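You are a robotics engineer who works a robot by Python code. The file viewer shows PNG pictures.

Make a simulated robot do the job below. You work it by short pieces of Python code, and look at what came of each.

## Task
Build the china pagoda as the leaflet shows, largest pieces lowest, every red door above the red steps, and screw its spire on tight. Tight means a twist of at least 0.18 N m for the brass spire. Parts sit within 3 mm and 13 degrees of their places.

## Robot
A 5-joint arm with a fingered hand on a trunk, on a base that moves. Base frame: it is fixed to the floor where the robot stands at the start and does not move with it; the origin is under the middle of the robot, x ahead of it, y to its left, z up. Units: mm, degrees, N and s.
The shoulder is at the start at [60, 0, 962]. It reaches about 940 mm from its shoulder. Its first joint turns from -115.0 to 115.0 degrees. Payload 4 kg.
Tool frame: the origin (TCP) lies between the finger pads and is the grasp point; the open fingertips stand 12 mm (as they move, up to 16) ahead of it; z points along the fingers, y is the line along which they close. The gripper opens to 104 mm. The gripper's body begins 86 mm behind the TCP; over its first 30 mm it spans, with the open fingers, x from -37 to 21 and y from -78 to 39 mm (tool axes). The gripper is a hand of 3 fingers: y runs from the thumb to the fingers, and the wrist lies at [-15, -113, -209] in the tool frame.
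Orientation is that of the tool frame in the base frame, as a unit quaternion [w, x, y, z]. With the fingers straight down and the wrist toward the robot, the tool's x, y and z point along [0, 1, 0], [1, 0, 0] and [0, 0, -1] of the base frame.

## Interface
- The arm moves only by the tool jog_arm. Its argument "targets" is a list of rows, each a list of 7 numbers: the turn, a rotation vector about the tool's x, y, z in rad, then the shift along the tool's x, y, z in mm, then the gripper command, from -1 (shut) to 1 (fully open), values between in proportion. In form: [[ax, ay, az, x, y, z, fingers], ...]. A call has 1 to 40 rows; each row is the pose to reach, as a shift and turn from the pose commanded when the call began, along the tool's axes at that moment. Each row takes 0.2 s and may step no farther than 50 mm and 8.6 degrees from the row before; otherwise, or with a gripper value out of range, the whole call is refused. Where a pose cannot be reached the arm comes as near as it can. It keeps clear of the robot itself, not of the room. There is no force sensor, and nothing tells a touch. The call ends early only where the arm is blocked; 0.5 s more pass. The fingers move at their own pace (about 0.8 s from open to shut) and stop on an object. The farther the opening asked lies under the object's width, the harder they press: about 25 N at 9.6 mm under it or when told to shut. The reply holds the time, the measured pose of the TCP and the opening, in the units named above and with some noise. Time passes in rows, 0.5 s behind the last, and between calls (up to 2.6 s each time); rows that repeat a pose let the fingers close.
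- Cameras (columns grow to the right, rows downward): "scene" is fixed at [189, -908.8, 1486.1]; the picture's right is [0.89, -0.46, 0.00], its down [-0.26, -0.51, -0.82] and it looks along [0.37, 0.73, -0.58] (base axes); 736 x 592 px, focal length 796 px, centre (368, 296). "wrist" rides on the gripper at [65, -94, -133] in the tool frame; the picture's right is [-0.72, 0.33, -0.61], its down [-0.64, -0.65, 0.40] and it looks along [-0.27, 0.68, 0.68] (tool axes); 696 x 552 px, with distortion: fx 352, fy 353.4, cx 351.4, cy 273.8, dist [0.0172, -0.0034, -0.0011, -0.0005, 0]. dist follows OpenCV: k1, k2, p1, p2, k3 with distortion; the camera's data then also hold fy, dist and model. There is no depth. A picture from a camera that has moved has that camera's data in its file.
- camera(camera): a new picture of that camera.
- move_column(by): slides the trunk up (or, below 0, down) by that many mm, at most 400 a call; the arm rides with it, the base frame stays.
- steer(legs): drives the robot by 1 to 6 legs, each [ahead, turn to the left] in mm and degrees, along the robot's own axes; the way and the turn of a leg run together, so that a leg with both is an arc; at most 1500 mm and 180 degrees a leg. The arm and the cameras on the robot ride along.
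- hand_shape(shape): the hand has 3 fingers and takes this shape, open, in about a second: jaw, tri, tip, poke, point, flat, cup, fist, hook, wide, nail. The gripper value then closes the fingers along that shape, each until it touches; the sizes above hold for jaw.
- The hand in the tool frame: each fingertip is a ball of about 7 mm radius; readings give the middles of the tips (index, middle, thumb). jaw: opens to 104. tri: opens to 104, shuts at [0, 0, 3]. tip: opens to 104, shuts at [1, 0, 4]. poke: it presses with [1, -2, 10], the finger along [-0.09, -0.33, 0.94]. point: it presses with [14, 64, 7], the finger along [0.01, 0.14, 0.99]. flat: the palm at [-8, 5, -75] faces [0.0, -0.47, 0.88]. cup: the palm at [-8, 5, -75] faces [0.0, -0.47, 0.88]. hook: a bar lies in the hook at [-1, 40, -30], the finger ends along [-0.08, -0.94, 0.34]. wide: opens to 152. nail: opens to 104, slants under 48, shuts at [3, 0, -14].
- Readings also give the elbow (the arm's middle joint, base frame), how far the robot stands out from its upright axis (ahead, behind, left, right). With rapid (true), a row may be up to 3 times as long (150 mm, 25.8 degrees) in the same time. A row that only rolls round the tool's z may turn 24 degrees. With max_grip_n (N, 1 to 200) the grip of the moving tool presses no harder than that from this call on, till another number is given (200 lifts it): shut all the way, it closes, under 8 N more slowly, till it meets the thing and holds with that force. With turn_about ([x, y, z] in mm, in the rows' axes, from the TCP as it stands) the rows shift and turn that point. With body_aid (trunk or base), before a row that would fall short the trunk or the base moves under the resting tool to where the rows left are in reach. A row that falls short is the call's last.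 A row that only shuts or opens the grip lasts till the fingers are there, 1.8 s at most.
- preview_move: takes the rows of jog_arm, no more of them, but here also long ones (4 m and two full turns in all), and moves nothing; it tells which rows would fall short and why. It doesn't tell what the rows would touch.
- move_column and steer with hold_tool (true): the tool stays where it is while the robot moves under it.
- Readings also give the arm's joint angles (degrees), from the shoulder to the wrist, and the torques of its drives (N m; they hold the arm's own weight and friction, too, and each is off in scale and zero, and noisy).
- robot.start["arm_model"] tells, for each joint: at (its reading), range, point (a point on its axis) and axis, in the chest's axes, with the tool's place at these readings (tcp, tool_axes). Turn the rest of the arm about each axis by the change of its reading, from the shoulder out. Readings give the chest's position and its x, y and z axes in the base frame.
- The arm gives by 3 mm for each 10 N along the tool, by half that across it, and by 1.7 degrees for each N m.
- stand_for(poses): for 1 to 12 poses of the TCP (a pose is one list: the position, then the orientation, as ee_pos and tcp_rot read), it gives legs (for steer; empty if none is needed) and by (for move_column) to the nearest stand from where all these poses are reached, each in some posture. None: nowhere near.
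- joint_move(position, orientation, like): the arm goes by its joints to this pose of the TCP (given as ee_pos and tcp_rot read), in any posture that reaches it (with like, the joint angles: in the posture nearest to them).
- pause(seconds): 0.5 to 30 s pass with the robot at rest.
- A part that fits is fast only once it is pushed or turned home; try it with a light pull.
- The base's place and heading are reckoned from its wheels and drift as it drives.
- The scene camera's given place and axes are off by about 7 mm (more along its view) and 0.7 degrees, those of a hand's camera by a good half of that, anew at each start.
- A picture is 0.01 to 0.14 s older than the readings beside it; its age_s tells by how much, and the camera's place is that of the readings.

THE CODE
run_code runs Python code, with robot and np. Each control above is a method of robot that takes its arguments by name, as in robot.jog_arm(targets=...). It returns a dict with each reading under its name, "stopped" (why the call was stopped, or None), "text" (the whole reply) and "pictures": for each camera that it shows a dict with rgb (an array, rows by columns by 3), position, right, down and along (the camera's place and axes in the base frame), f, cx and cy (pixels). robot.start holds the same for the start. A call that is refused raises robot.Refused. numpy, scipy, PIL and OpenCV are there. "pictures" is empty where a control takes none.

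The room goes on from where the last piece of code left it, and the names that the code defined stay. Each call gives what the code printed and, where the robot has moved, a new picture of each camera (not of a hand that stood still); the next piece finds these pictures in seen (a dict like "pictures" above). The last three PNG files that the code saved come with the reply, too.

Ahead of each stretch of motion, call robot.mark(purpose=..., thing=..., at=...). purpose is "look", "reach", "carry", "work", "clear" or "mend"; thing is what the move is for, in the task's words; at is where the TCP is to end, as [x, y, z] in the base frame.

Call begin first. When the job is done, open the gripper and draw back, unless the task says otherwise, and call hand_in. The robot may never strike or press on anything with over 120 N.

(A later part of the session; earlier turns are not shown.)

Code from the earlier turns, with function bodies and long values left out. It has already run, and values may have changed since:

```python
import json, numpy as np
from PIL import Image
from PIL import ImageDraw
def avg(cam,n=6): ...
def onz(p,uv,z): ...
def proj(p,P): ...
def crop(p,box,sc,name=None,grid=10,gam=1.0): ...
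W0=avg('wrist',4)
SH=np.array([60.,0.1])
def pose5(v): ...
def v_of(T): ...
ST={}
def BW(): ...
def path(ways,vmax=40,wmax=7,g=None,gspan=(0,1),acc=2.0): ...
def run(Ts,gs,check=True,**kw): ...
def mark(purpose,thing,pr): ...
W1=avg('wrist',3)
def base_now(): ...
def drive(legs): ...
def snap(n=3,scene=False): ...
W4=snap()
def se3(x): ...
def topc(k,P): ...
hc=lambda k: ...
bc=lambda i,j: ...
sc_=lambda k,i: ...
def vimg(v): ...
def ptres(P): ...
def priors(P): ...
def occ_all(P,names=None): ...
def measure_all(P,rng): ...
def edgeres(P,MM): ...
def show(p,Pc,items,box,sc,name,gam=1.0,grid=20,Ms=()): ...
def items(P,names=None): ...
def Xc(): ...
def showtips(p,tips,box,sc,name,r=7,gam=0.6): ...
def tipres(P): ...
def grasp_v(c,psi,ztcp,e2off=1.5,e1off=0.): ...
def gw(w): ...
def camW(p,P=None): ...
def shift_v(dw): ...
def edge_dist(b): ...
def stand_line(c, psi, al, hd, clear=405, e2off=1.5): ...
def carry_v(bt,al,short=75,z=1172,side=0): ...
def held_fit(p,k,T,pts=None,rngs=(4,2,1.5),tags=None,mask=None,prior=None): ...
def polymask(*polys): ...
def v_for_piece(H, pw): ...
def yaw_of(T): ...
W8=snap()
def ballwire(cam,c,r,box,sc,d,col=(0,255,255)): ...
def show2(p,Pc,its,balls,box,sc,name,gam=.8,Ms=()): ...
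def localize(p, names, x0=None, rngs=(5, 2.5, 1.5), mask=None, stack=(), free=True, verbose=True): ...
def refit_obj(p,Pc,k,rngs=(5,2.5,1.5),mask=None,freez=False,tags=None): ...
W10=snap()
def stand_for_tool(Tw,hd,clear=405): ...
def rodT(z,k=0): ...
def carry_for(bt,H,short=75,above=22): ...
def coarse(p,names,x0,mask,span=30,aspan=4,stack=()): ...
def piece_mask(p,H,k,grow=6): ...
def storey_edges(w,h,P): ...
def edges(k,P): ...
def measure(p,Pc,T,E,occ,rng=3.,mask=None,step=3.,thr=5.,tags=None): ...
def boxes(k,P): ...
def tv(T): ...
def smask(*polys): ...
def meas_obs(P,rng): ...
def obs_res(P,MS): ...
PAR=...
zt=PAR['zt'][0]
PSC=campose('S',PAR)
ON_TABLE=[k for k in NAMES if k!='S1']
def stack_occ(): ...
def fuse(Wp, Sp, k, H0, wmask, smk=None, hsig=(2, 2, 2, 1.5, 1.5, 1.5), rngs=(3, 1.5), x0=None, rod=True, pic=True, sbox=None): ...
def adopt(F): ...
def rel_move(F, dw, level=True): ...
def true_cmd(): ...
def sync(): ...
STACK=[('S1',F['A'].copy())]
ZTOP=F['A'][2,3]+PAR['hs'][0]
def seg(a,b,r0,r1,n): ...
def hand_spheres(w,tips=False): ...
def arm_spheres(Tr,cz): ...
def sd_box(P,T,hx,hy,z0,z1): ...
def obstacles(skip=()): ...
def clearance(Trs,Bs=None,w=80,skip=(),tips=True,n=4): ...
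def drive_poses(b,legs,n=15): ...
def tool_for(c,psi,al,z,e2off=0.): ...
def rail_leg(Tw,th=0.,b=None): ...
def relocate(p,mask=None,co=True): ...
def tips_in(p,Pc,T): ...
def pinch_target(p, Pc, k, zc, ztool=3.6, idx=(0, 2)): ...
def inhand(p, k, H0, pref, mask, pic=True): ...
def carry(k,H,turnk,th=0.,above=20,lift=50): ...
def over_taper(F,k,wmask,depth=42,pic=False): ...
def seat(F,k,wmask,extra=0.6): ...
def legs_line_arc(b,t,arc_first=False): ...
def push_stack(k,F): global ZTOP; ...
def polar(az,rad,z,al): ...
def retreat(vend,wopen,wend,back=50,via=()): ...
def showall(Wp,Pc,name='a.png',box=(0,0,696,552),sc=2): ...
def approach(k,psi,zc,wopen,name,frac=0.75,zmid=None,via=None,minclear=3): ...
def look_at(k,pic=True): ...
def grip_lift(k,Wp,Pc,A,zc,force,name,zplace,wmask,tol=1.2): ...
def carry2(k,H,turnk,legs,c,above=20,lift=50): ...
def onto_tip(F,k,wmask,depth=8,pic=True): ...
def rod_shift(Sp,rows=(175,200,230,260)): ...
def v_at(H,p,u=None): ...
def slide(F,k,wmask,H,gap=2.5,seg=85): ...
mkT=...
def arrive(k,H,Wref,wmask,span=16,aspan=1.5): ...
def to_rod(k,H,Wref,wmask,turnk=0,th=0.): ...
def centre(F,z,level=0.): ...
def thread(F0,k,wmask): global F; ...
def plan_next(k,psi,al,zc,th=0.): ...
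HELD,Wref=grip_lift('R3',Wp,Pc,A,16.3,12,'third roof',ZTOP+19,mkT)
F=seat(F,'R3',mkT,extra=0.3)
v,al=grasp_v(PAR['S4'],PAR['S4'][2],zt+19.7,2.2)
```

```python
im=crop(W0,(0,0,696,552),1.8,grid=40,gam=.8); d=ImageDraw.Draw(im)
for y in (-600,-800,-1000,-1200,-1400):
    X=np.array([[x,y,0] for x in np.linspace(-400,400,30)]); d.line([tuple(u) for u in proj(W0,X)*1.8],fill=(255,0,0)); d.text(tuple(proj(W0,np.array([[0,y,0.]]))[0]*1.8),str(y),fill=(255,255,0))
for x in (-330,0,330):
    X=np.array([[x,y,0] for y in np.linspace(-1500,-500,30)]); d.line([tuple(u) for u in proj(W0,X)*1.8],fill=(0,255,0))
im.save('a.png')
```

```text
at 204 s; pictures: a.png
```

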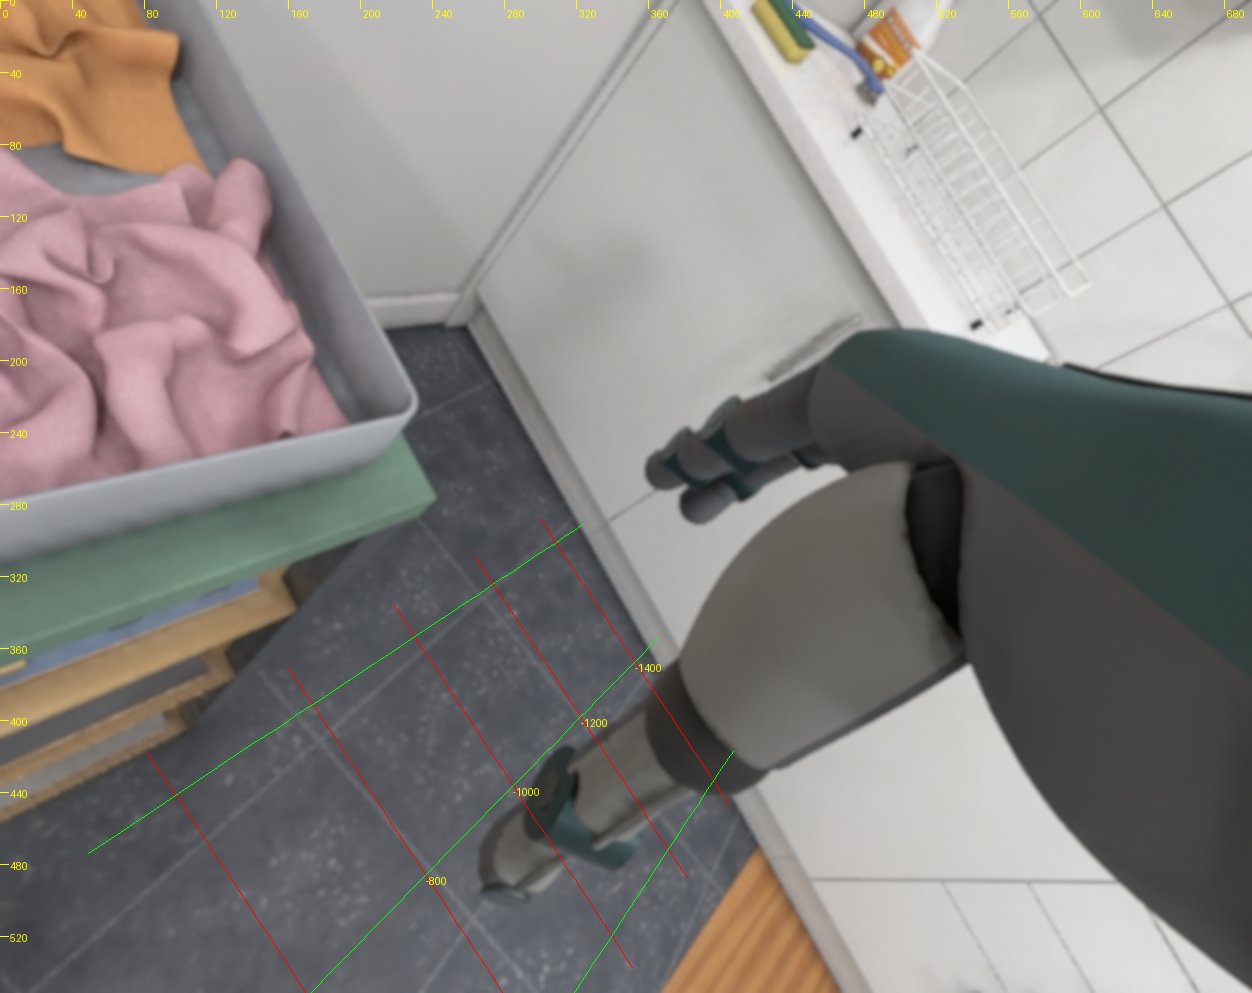

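```python
for z in (0,450,750): print(z,onz(W0,np.array([[421.,473],[369,551],[465,551]]),z).round(0).tolist())
ims=[]
for p in (W1,W4,W8,W10):
    im=crop(p,(0,0,696,552),1.0,grid=100,gam=.8); d=ImageDraw.Draw(im)
    for y in (-600,-800,-1000,-1200,-1400):
        X=np.array([[x,y,0] for x in np.linspace(-400,400,30)]); d.line([tuple(u) for u in proj(p,X)],fill=(255,0,0))
    for x in (-330,0,330):
        X=np.array([[x,y,0] for y in np.linspace(-1500,-500,30)]); d.line([tuple(u) for u in proj(p,X)],fill=(0,255,0))
    ims.append(np.array(im)); print(np.round(p['position']))
Image.fromarray(np.vstack([np.hstack(ims[:2]),np.hstack(ims[2:])])).save('a.png'); print(W0['position'])
```

```text
0 [[-518.0, -1394.0, 0.0], [-481.0, -1025.0, 0.0], [-864.0, -1363.0, 0.0]]
450 [[-187.0, -1031.0, 450.0], [-165.0, -806.0, 450.0], [-398.0, -1011.0, 450.0]]
750 [[33.0, -788.0, 750.0], [46.0, -659.0, 750.0], [-88.0, -777.0, 750.0]]
[ 292. -403. 1330.]
[ 471.  -72. 1073.]
[448. -48. 999.]
[468. -67. 998.]
[ 328.8 -463.  1152.6]
at 204 s; pictures: a.png
```

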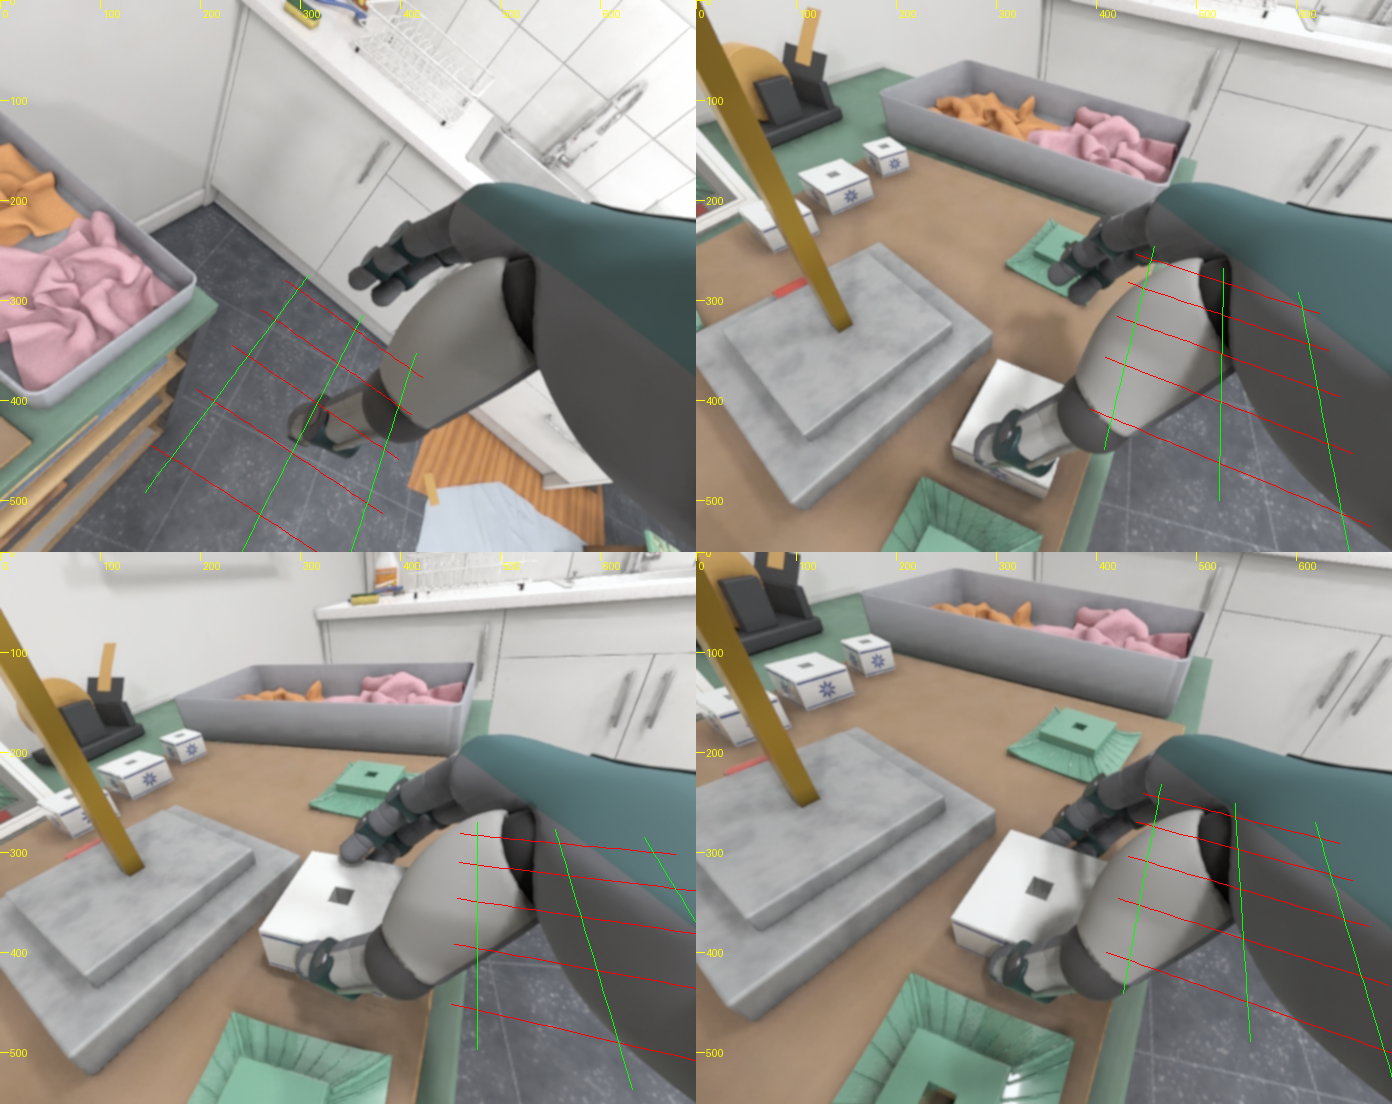

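```python
crop(W1,(380,380,696,552),4,grid=20,gam=.8).save('a.png')
for z in (0,200,450,750): print(z,onz(W0,np.array([[421.,473],[369,551]]),z).round(0)[:,:2].tolist(),onz(W1,np.array([[432.,429],[408,488]]),z).round(0)[:,:2].tolist())
```

```text
0 [[-518.0, -1394.0], [-481.0, -1025.0]] [[-514.0, -1201.0], [-472.0, -927.0]]
200 [[-371.0, -1233.0], [-340.0, -927.0]] [[-393.0, -1081.0], [-357.0, -849.0]]
450 [[-187.0, -1031.0], [-165.0, -806.0]] [[-241.0, -931.0], [-214.0, -750.0]]
750 [[33.0, -788.0], [46.0, -659.0]] [[-60.0, -751.0], [-41.0, -632.0]]
at 204 s; pictures: a.png
```

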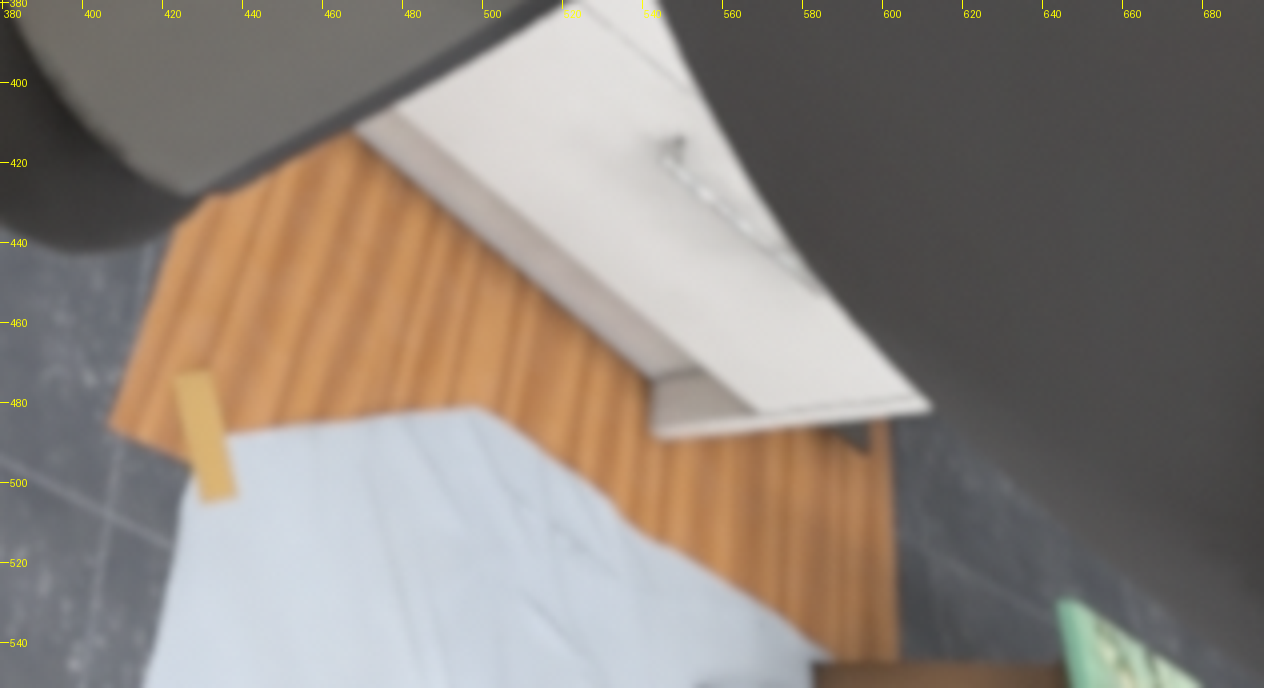

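```python
legs,c,vg=plan_next('S4',PAR['S4'][2],44,16.5)
d=vg[:2]-SH; az=np.degrees(np.arctan2(d[1],d[0])); print(az,np.linalg.norm(d))
vend=polar(-73,590,1052,38)
Ts,gs=retreat(vend,50,52)
cl=clearance(Ts[3:],w=52); Bs=drive_poses(base_now(),legs,40); cl2=clearance([Ts[-1]]*len(Bs),Bs,w=52)
clearance(Ts[:4],w=50,skip=('R3',))
print(len(Ts),cl,cl2,[(BW()@T)[:3,3].round(0).tolist() for T in Ts])
```

```text
leg -258 0.0 to [   8.91 -709.1    86.87] edge 381 wrist dist 658 joint1 62.5
grasp v [ 484.85 -733.99  852.39   35.06   58.07] ik (array([62.5 , 61.27, 50.93, 12.87, 58.07]), np.float64(0.006493165529380797))
clear [('table', 2.2, 0, 47), ('R3', 18.2, 0, 30), ('leaflet', 30.8, 0, 47), ('base', 37.5, 0, 17), ('S3', 43.4, 0, 30), ('R2', 43.8, 0, 30)] reach 669
-59.94005143940351 848.1632859235814
clear [('rod', 35.3, 0, 43), ('R3', 36.7, 0, 39), ('S3', 55.3, 0, 47), ('R2', 78.8, 0, 47)] reach 504
clear [('R3', 55.6, 0, 39), ('rod', 61.9, 0, 39), ('S3', 72.4, 0, 39), ('R2', 94.0, 0, 39)] reach 480
clear [('S3', 7.5, 0, 47), ('rod', 17.0, 1, 39), ('R2', 30.4, 0, 47), ('S2', 50.6, 0, 47)] reach 514
6 35.3 55.6 [[631.0, -185.0, 1004.0], [630.0, -189.0, 1014.0], [626.0, -198.0, 1032.0], [615.0, -223.0, 1048.0], [604.0, -241.0, 1052.0], [599.0, -250.0, 1052.0]]
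at 204 s; pictures: none, as the robot has not moved
```

```python
mark('clear','third roof',vend[:3]); r=run(Ts,gs)
robot.mark(purpose='reach',thing='fourth storey',at=[769,-263,852]); drive(legs); sync(); Wp=snap(); Pc=relocate(Wp); print(base_now())
show(Wp,Pc,items(PAR,ON_TABLE)+[(T,edges(k,PAR)) for k,T in STACK[-2:]],(0,0,696,552),1.8,'a.png',gam=.8)
Sp=avg('scene',6); show(Sp,PSC,[(T,edges(k,PAR)) for k,T in STACK[-3:]],(365,185,475,300),10,'b.png',gam=.8)
```

```text
t 206.0 stop None tcpW [ 601.11 -249.46 1053.9 ] err [ 0.84 -1.98  1.9 ] [-0.17  0.12 -0.11] w 51.7 q [ 76.5   5.2 105.   18.6  52.4] cz 961.2
aim [   9.02 -709.01   86.87] odo [  10.76 -717.13   87.5 ] stop None
t 208.2 stop None tcpW [ 585.22 -508.24 1053.4 ] err [ 1.25 -0.69  1.4 ] [-0.01  0.1   0.04] w 51.7 q [ 76.5   5.2 105.   18.6  52.4] cz 961.4
sync [ 0.8  -1.08  1.47] 0.37
coarse [ 0.64  1.9  -0.05] [-14.8 -14.8 -14.8 -14.8 -14.8]
loc [  11.99 -716.94   87.6 ] noise [ 0.03  0.   -0.03  0.01  0.07  0.01] n 143 med 0.171
[  11.99 -716.94   87.6 ]
at 208 s; pictures: scene, wrist, a.png, b.png
```

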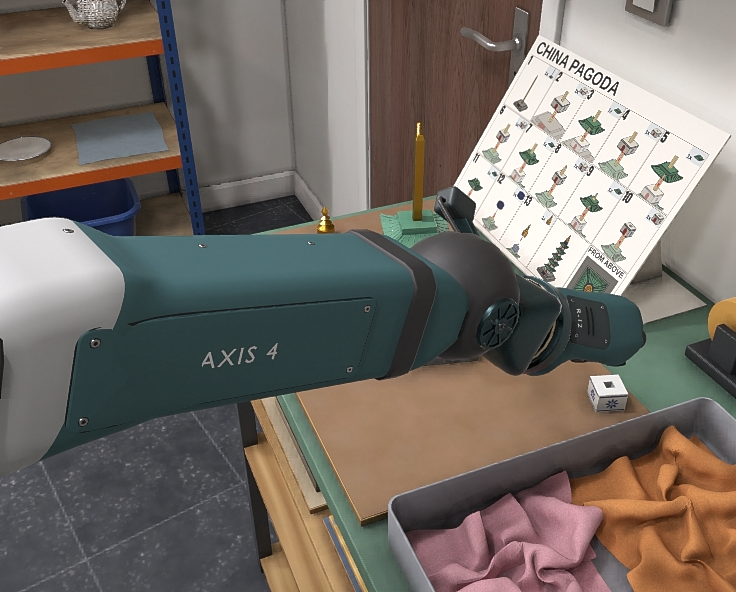

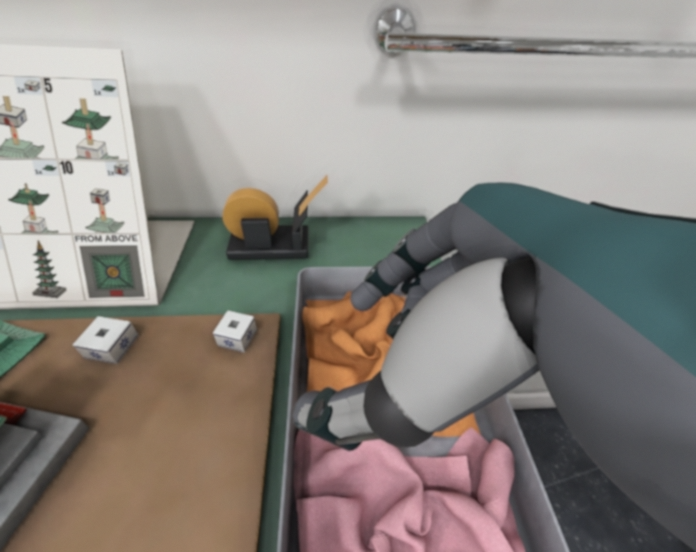

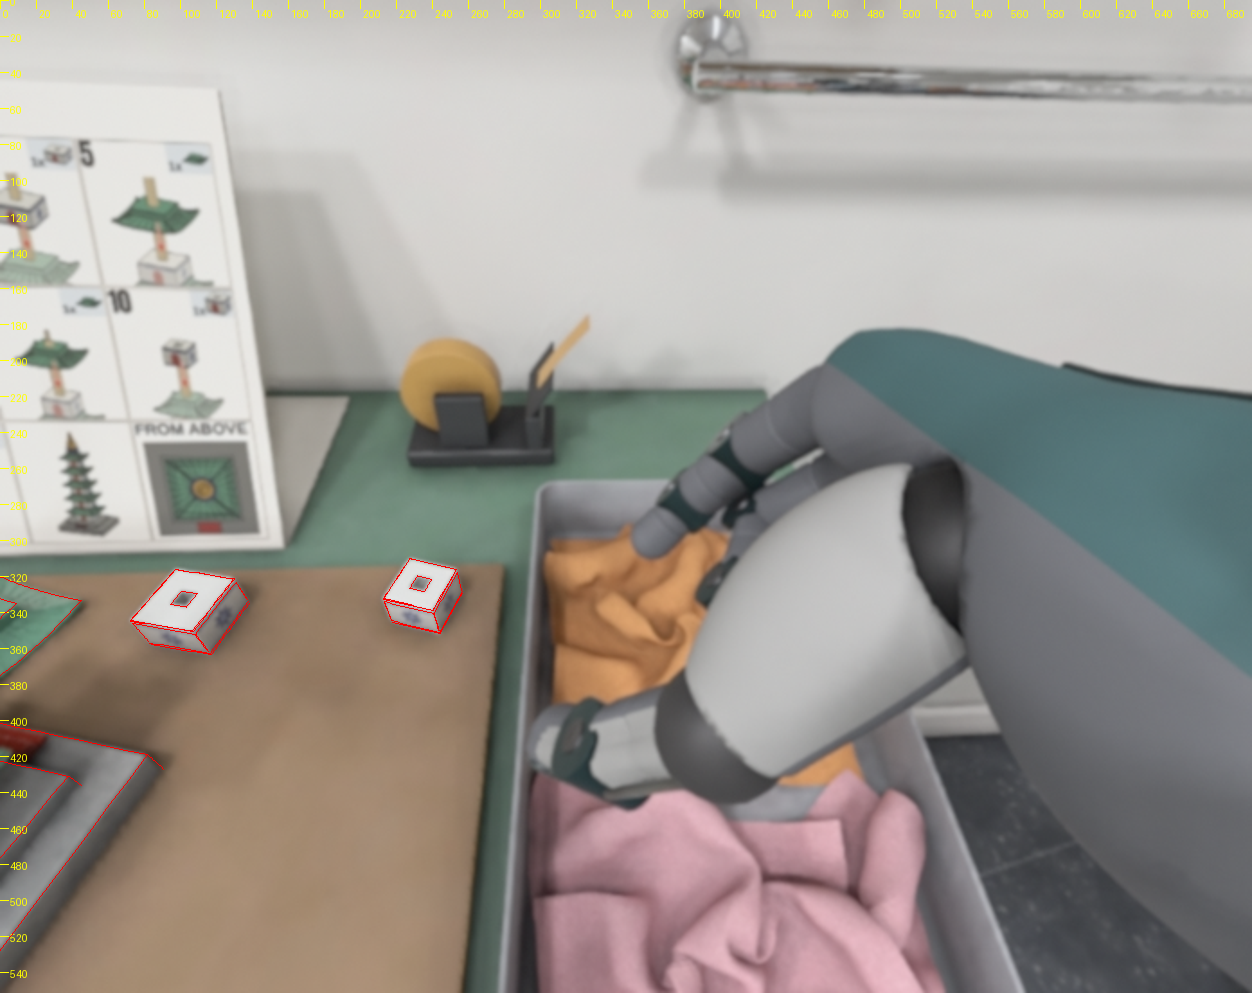

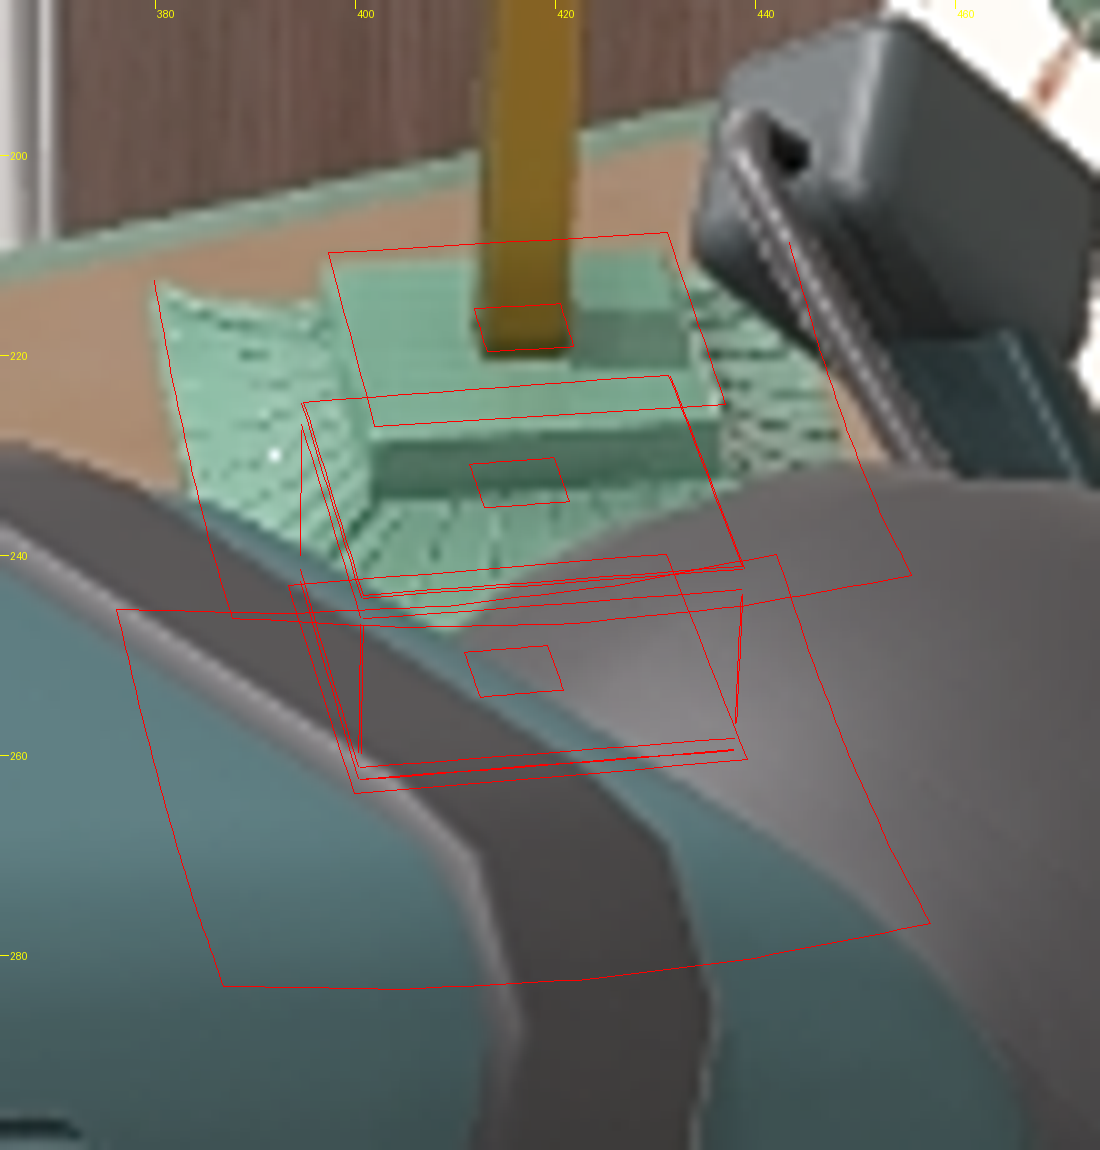

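```python
STACK[-1][1][2,3]=985.8; ZTOP=985.8+PAR['hr'][0]; print(ZTOP)
v,al=grasp_v(PAR['S4'],PAR['S4'][2],zt+19.7,2.2); v0=v_of(ST['cmd']); mid=v0+(v-v0)*0.78; mid[2]=zt+110
Ts,gs=path([mid,v+[0,0,36,0,0],v+[0,0,9,0,0]],vmax=36); cl=clearance(Ts,w=52,skip=('S4',),n=6)
print(al,cl)
assert clearance(Ts[:-2],w=52,skip=('S4',))>12
Wp,Pc,A=approach('S4',PAR['S4'][2],16.5,52,'fourth storey',via=[mid])
```

```text
1004.8784954828222
clear [('table', 11.1, 12, 47), ('R3', 23.5, 12, 30), ('leaflet', 35.8, 12, 47), ('base', 42.8, 12, 17), ('S3', 48.1, 12, 30), ('S5', 49.2, 12, 11)] reach 660
45.06204391029417 11.1
clear [('R3', 44.5, 10, 30), ('table', 45.3, 10, 47), ('leaflet', 57.6, 10, 47), ('base', 59.6, 10, 39)] reach 660
alpha 45.06204391029417 [62.7  61.35 51.29 11.71 59.01]
clear [('table', 2.1, 14, 47), ('R3', 20.8, 14, 30), ('leaflet', 32.1, 14, 47), ('base', 38.8, 14, 17), ('S5', 42.3, 14, 11)] reach 660
t 211.4 stop None tcpW [ 767.07 -262.95  854.5 ] err [2.21 1.5  2.11] [0.22 0.04 0.14] w 51.7 q [62.6 61.5 50.7 12.3 59.1] cz 961.4
loc [  10.88 -714.09   87.42] noise [-0.57  0.    0.56 -0.    0.01 -0.  ] n 320 med 0.225
S4 [ 768.83 -262.98  -18.6     0.24] n 191 med 0.118
tips on part [ 31.39   2.87  17.56 -36.01   1.46  18.48]
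at 211 s; pictures: scene, wrist, a.png
```

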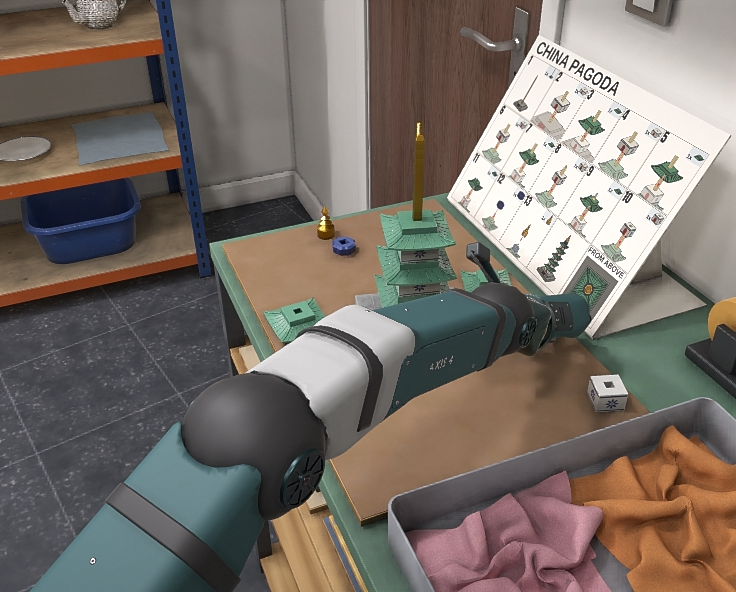

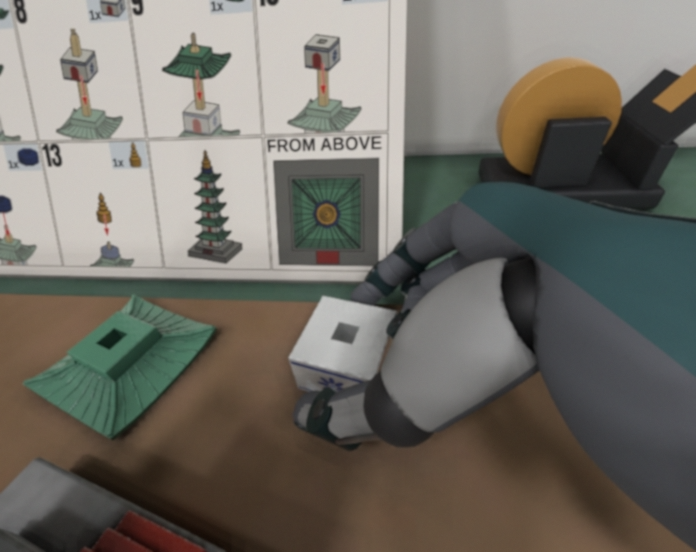

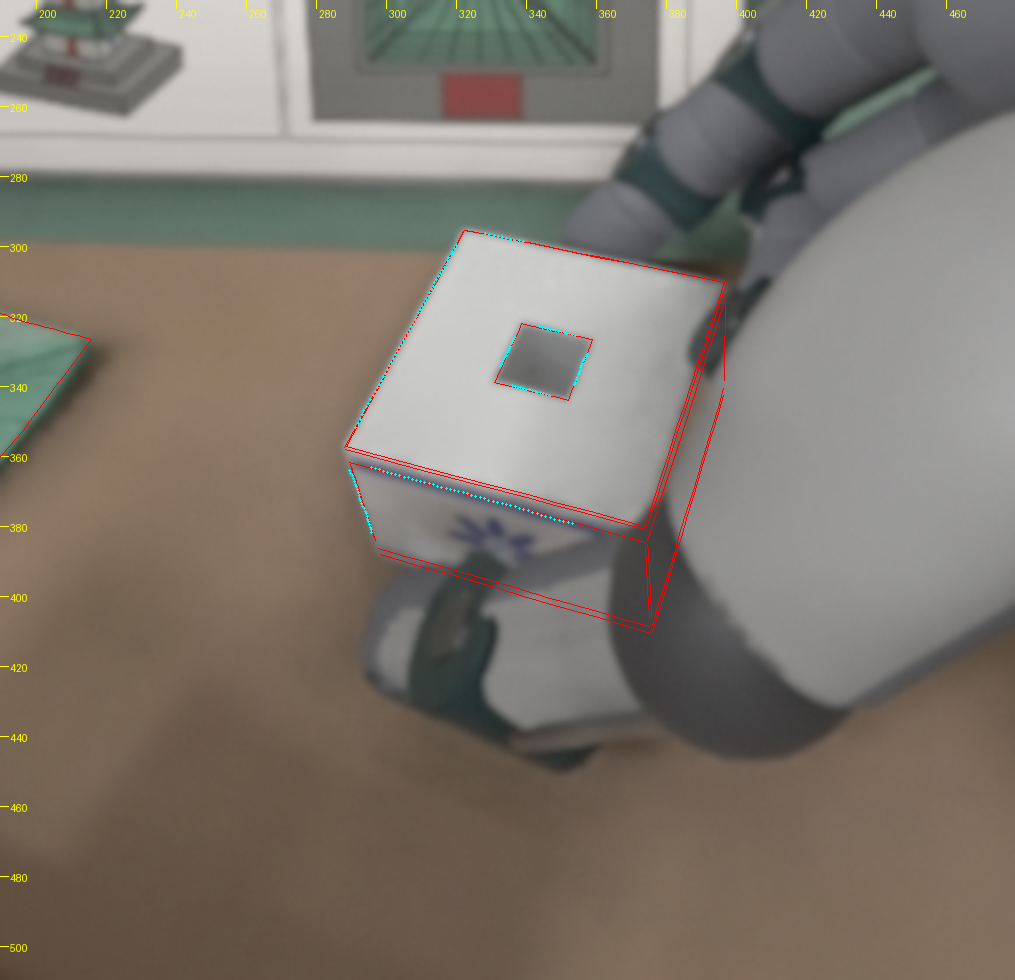

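```python
HELD,Wref=grip_lift('S4',Wp,Pc,A,16.5,14,'fourth storey',ZTOP+19,mkT)
```

```text
corr [ 1.41 -2.76 -1.16]
t 213.9 stop None tcpW [ 770.23 -266.36  852.5 ] err [ 1.07 -0.22  1.28] [ 0.24 -0.21  0.02] w 33.0 q [62.8 61.8 50.5 12.3 59. ] cz 961.4
loc [  10.05 -712.     87.35] noise [-0.56  0.    0.56 -0.02 -0.08 -0.02] n 258 med 0.191
S4 [ 769.06 -262.93  -18.25   -0.07] n 182 med 0.134
tips on part [ 23.92  -0.06  15.92 -24.88   0.97  17.18]
t 215.2 stop None tcpW [ 770.28 -264.71  866.1 ] err [ 1.46 -0.53 -0.12] [ 0.24 -0.21  0.02] w 33.0 q [62.9 60.6 50.1 13.9 59. ] cz 961.4
in hand: shift [-0.34 -0.3   0.1 ] turn [-0.52  0.49 -0.01]
at 215 s; pictures: scene, wrist, a.png
```

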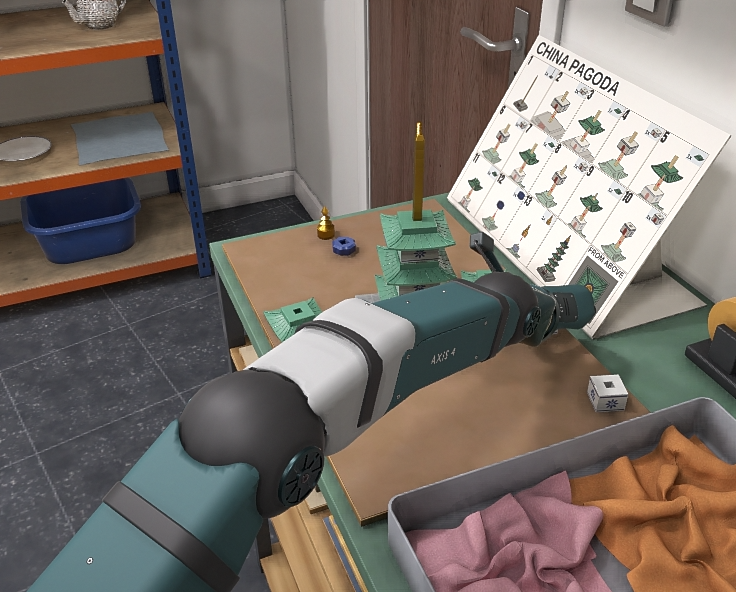

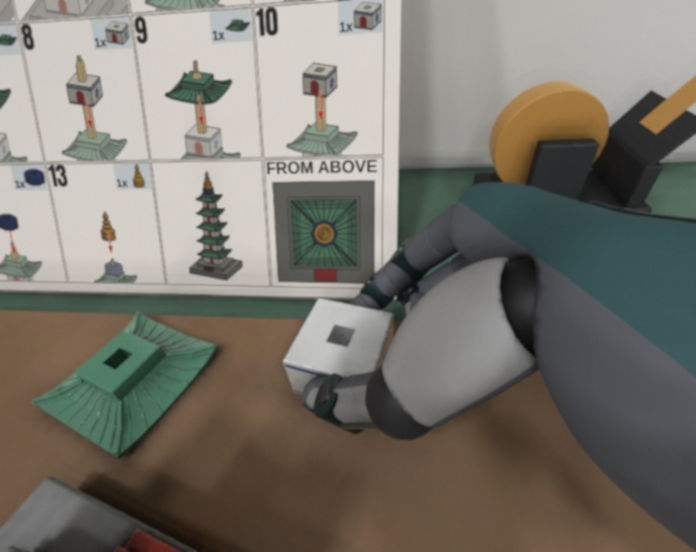

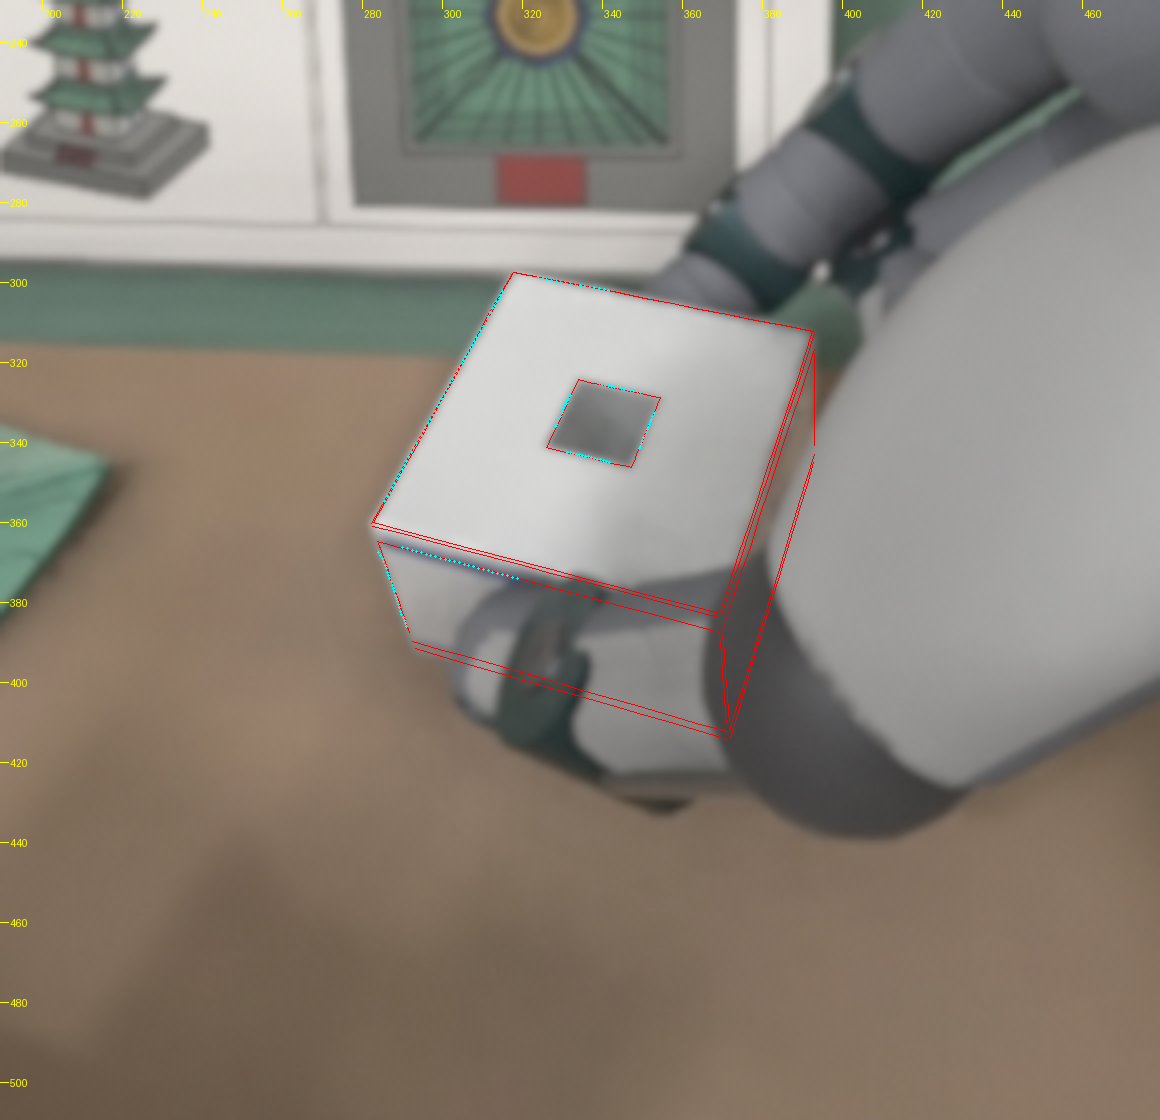

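```python
F=to_rod('S4',HELD,Wref,mkT,0)
```

```text
leg 164 0.0 to [  17.63 -547.76   87.35] edge 386 wrist dist 488 joint1 64.2
clear [('R3', 66.8, 0, 7), ('rod', 68.5, 0, 30), ('R2', 70.0, 0, 16), ('R1', 86.9, 0, 39)] reach 666
clear [('rod', 27.7, 39, 47), ('R3', 145.1, 39, 47), ('S3', 165.4, 39, 47), ('R2', 191.8, 38, 47)] reach 596
part to rod 138.96204323777013 edge 379.54162292531134
t 218.1 stop None tcpW [ 624.88 -347.22 1164.3 ] err [ 2.23 -1.21 -3.06] [-0.08  0.09 -0.16] w 32.7 q [64.2 16.8 75.3 31.5 58.9] cz 961.4
aim [  17.73 -547.77   87.35] odo [  15.77 -549.28   87.62] stop None
t 219.7 stop None tcpW [ 627.85 -182.66 1164.  ] err [ 1.14 -0.33 -3.36] [-0.15  0.01 -0.1 ] w 32.7 q [64.2 16.8 75.3 31.7 58.9] cz 961.7
sync [ 0.81 -1.11 -2.22] 0.38
in hand: shift [ 1.81  2.35 -1.36] turn [ 3.52 -1.64  2.17]
coarse [ 2.8  -2.71  0.24] [-5.8 -5.8 -5.8 -5.8 -5.8]
base [  18.7  -552.95   87.72] n 154 107 90 dH [-0.34 -0.17  0.54 -0.17  0.08 -0.04] | off [-0.8  -0.86] z 1145.76 tilt [-0.08  0.13] yaw 0.3
at 220 s; pictures: scene, wrist, a.png, b.png
```

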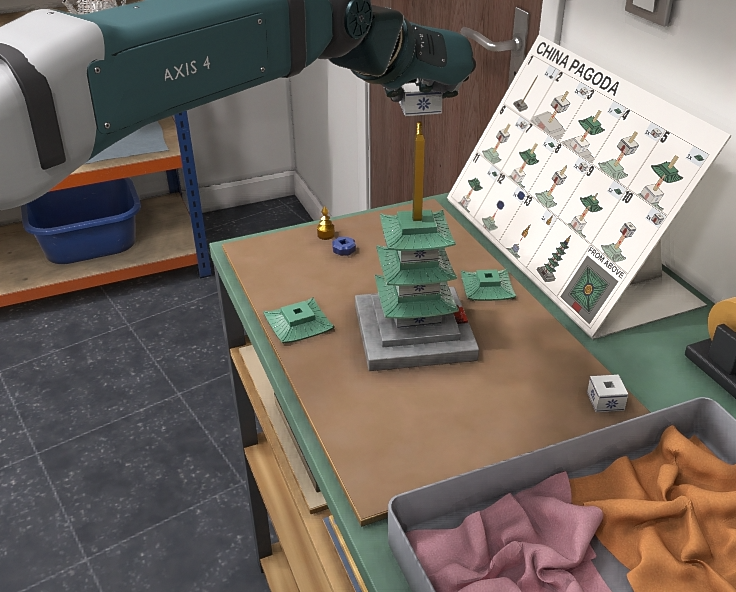

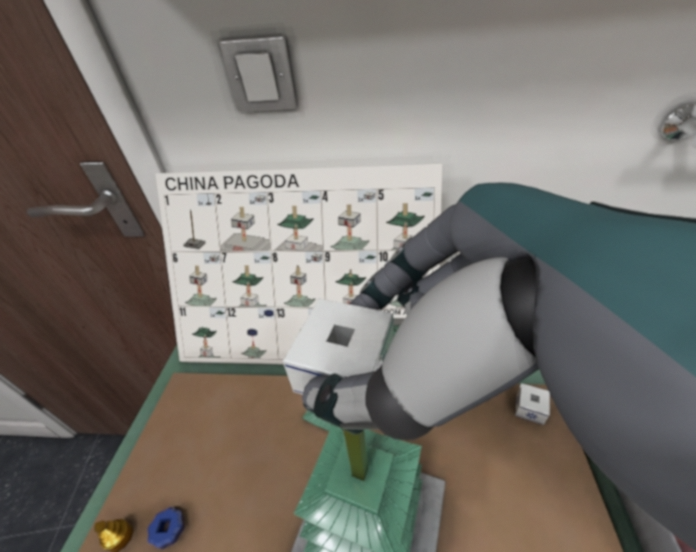

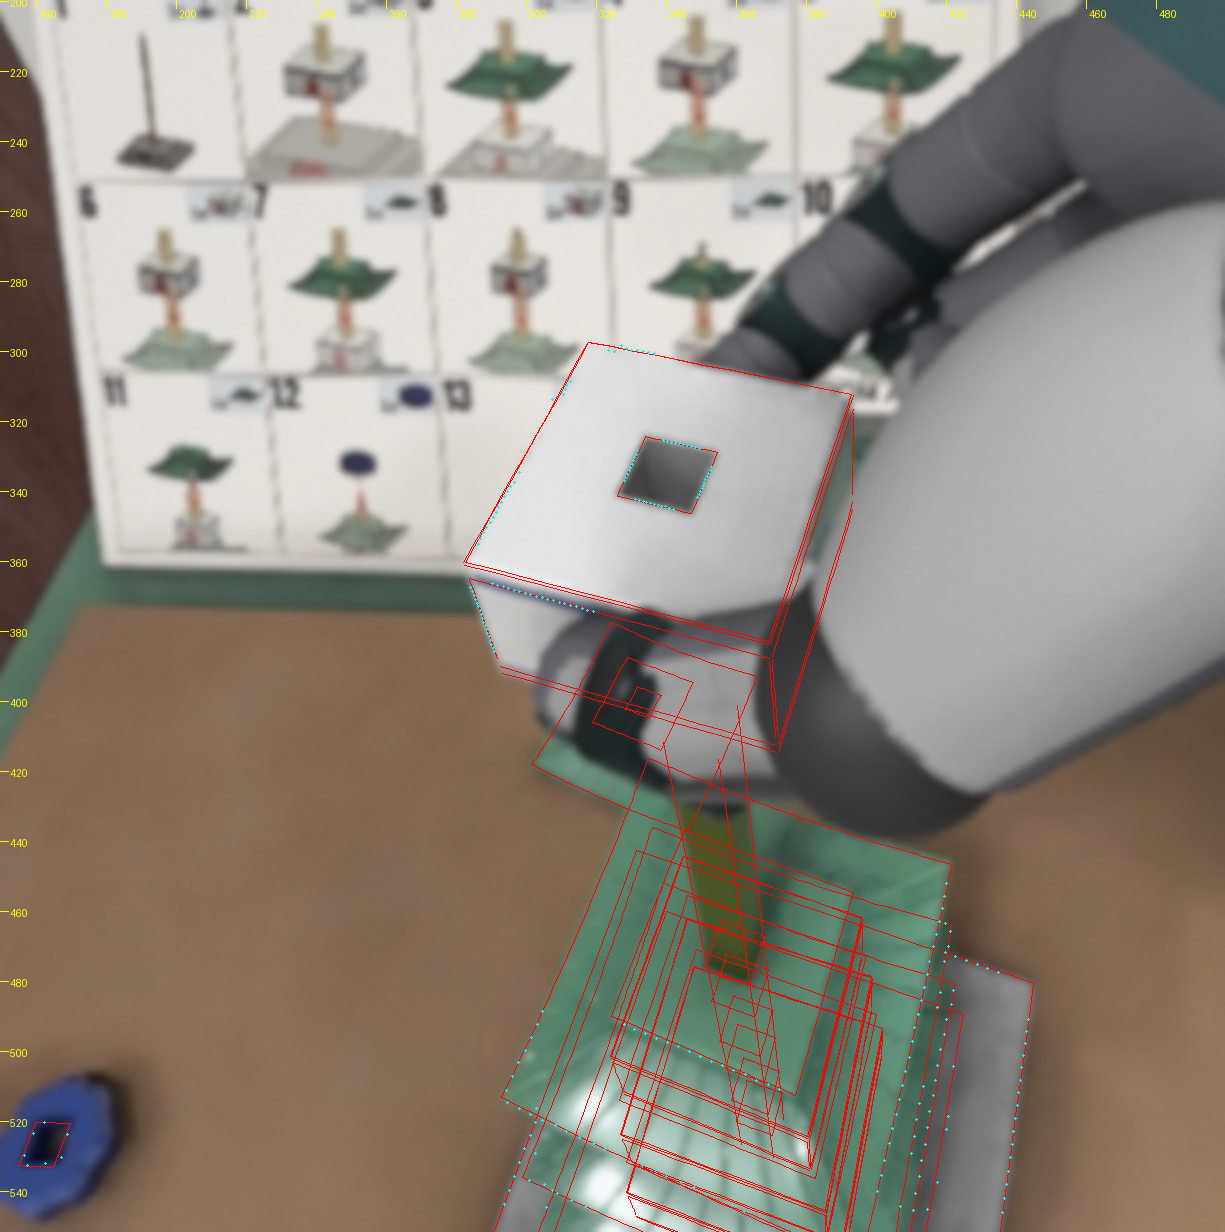

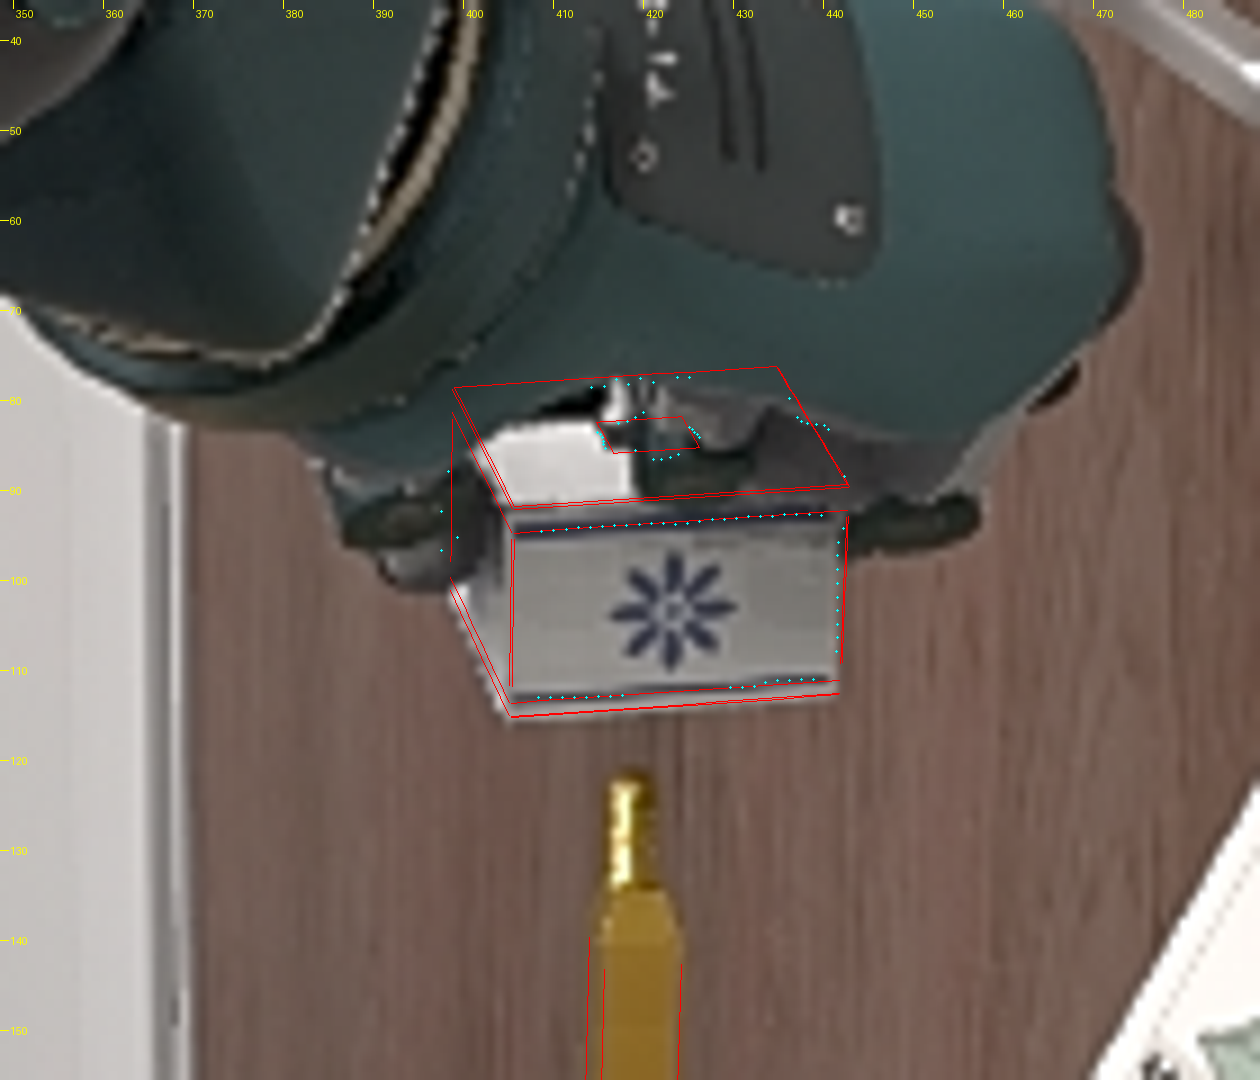

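```python
thread(F,'S4',mkT)
```

```text
t 221.2 stop None tcpW [ 630.54 -185.97 1140.6 ] err [-0.82  1.33  1.29] [ 0.02 -0.02 -0.12] w 32.7 q [64.2 16.7 79.5 27.5 58.9] cz 961.7
base [  18.37 -553.24   87.69] n 151 111 76 dH [ 0.27  0.24 -0.42  0.19 -0.    0.14] | off [-0.12 -1.09] z 1120.75 tilt [-0.04 -0.13] yaw 0.54
t 223.2 stop None tcpW [ 632.6  -184.67 1103.  ] err [-0.52 -0.56  0.49] [-0.05 -0.02 -0.05] w 32.7 q [64.1 17.4 84.5 21.9 59. ] cz 962.0
[0.14, -16.21, 1.4, -8.75, -0.16, -0.96, 0.02] [-0.12, -15.26, 1.47, -8.69, -0.13, -1.04, 0.01]
base [  17.4  -552.26   87.61] n 175 61 62 dH [-0.18 -0.05 -0.06  0.25  0.2  -0.2 ] | off [0.18 0.37] z 1084.42 tilt [ 0.06 -0.21] yaw 0.07
t 224.6 stop None tcpW [ 630.51 -183.29 1025.2 ] err [ 1.13  1.51 -0.26] [-0.01 -0.04 -0.14] w 33.0 q [64.  20.1 93.4 10.2 59. ] cz 962.0
[-1.75, -14.66, 1.36, -7.96, -0.13, -1.01, 0.03]
base [  18.92 -554.69   87.7 ] n 221 75 0 dH [ 0.19 -0.49 -0.16  0.02  0.05 -0.02] | off [-0.1  0.5] z 1006.82 tilt [ 0.11 -0.04] yaw 0.47
seat 1004.8784954828222
at 225 s; pictures: scene, wrist, a.png
```

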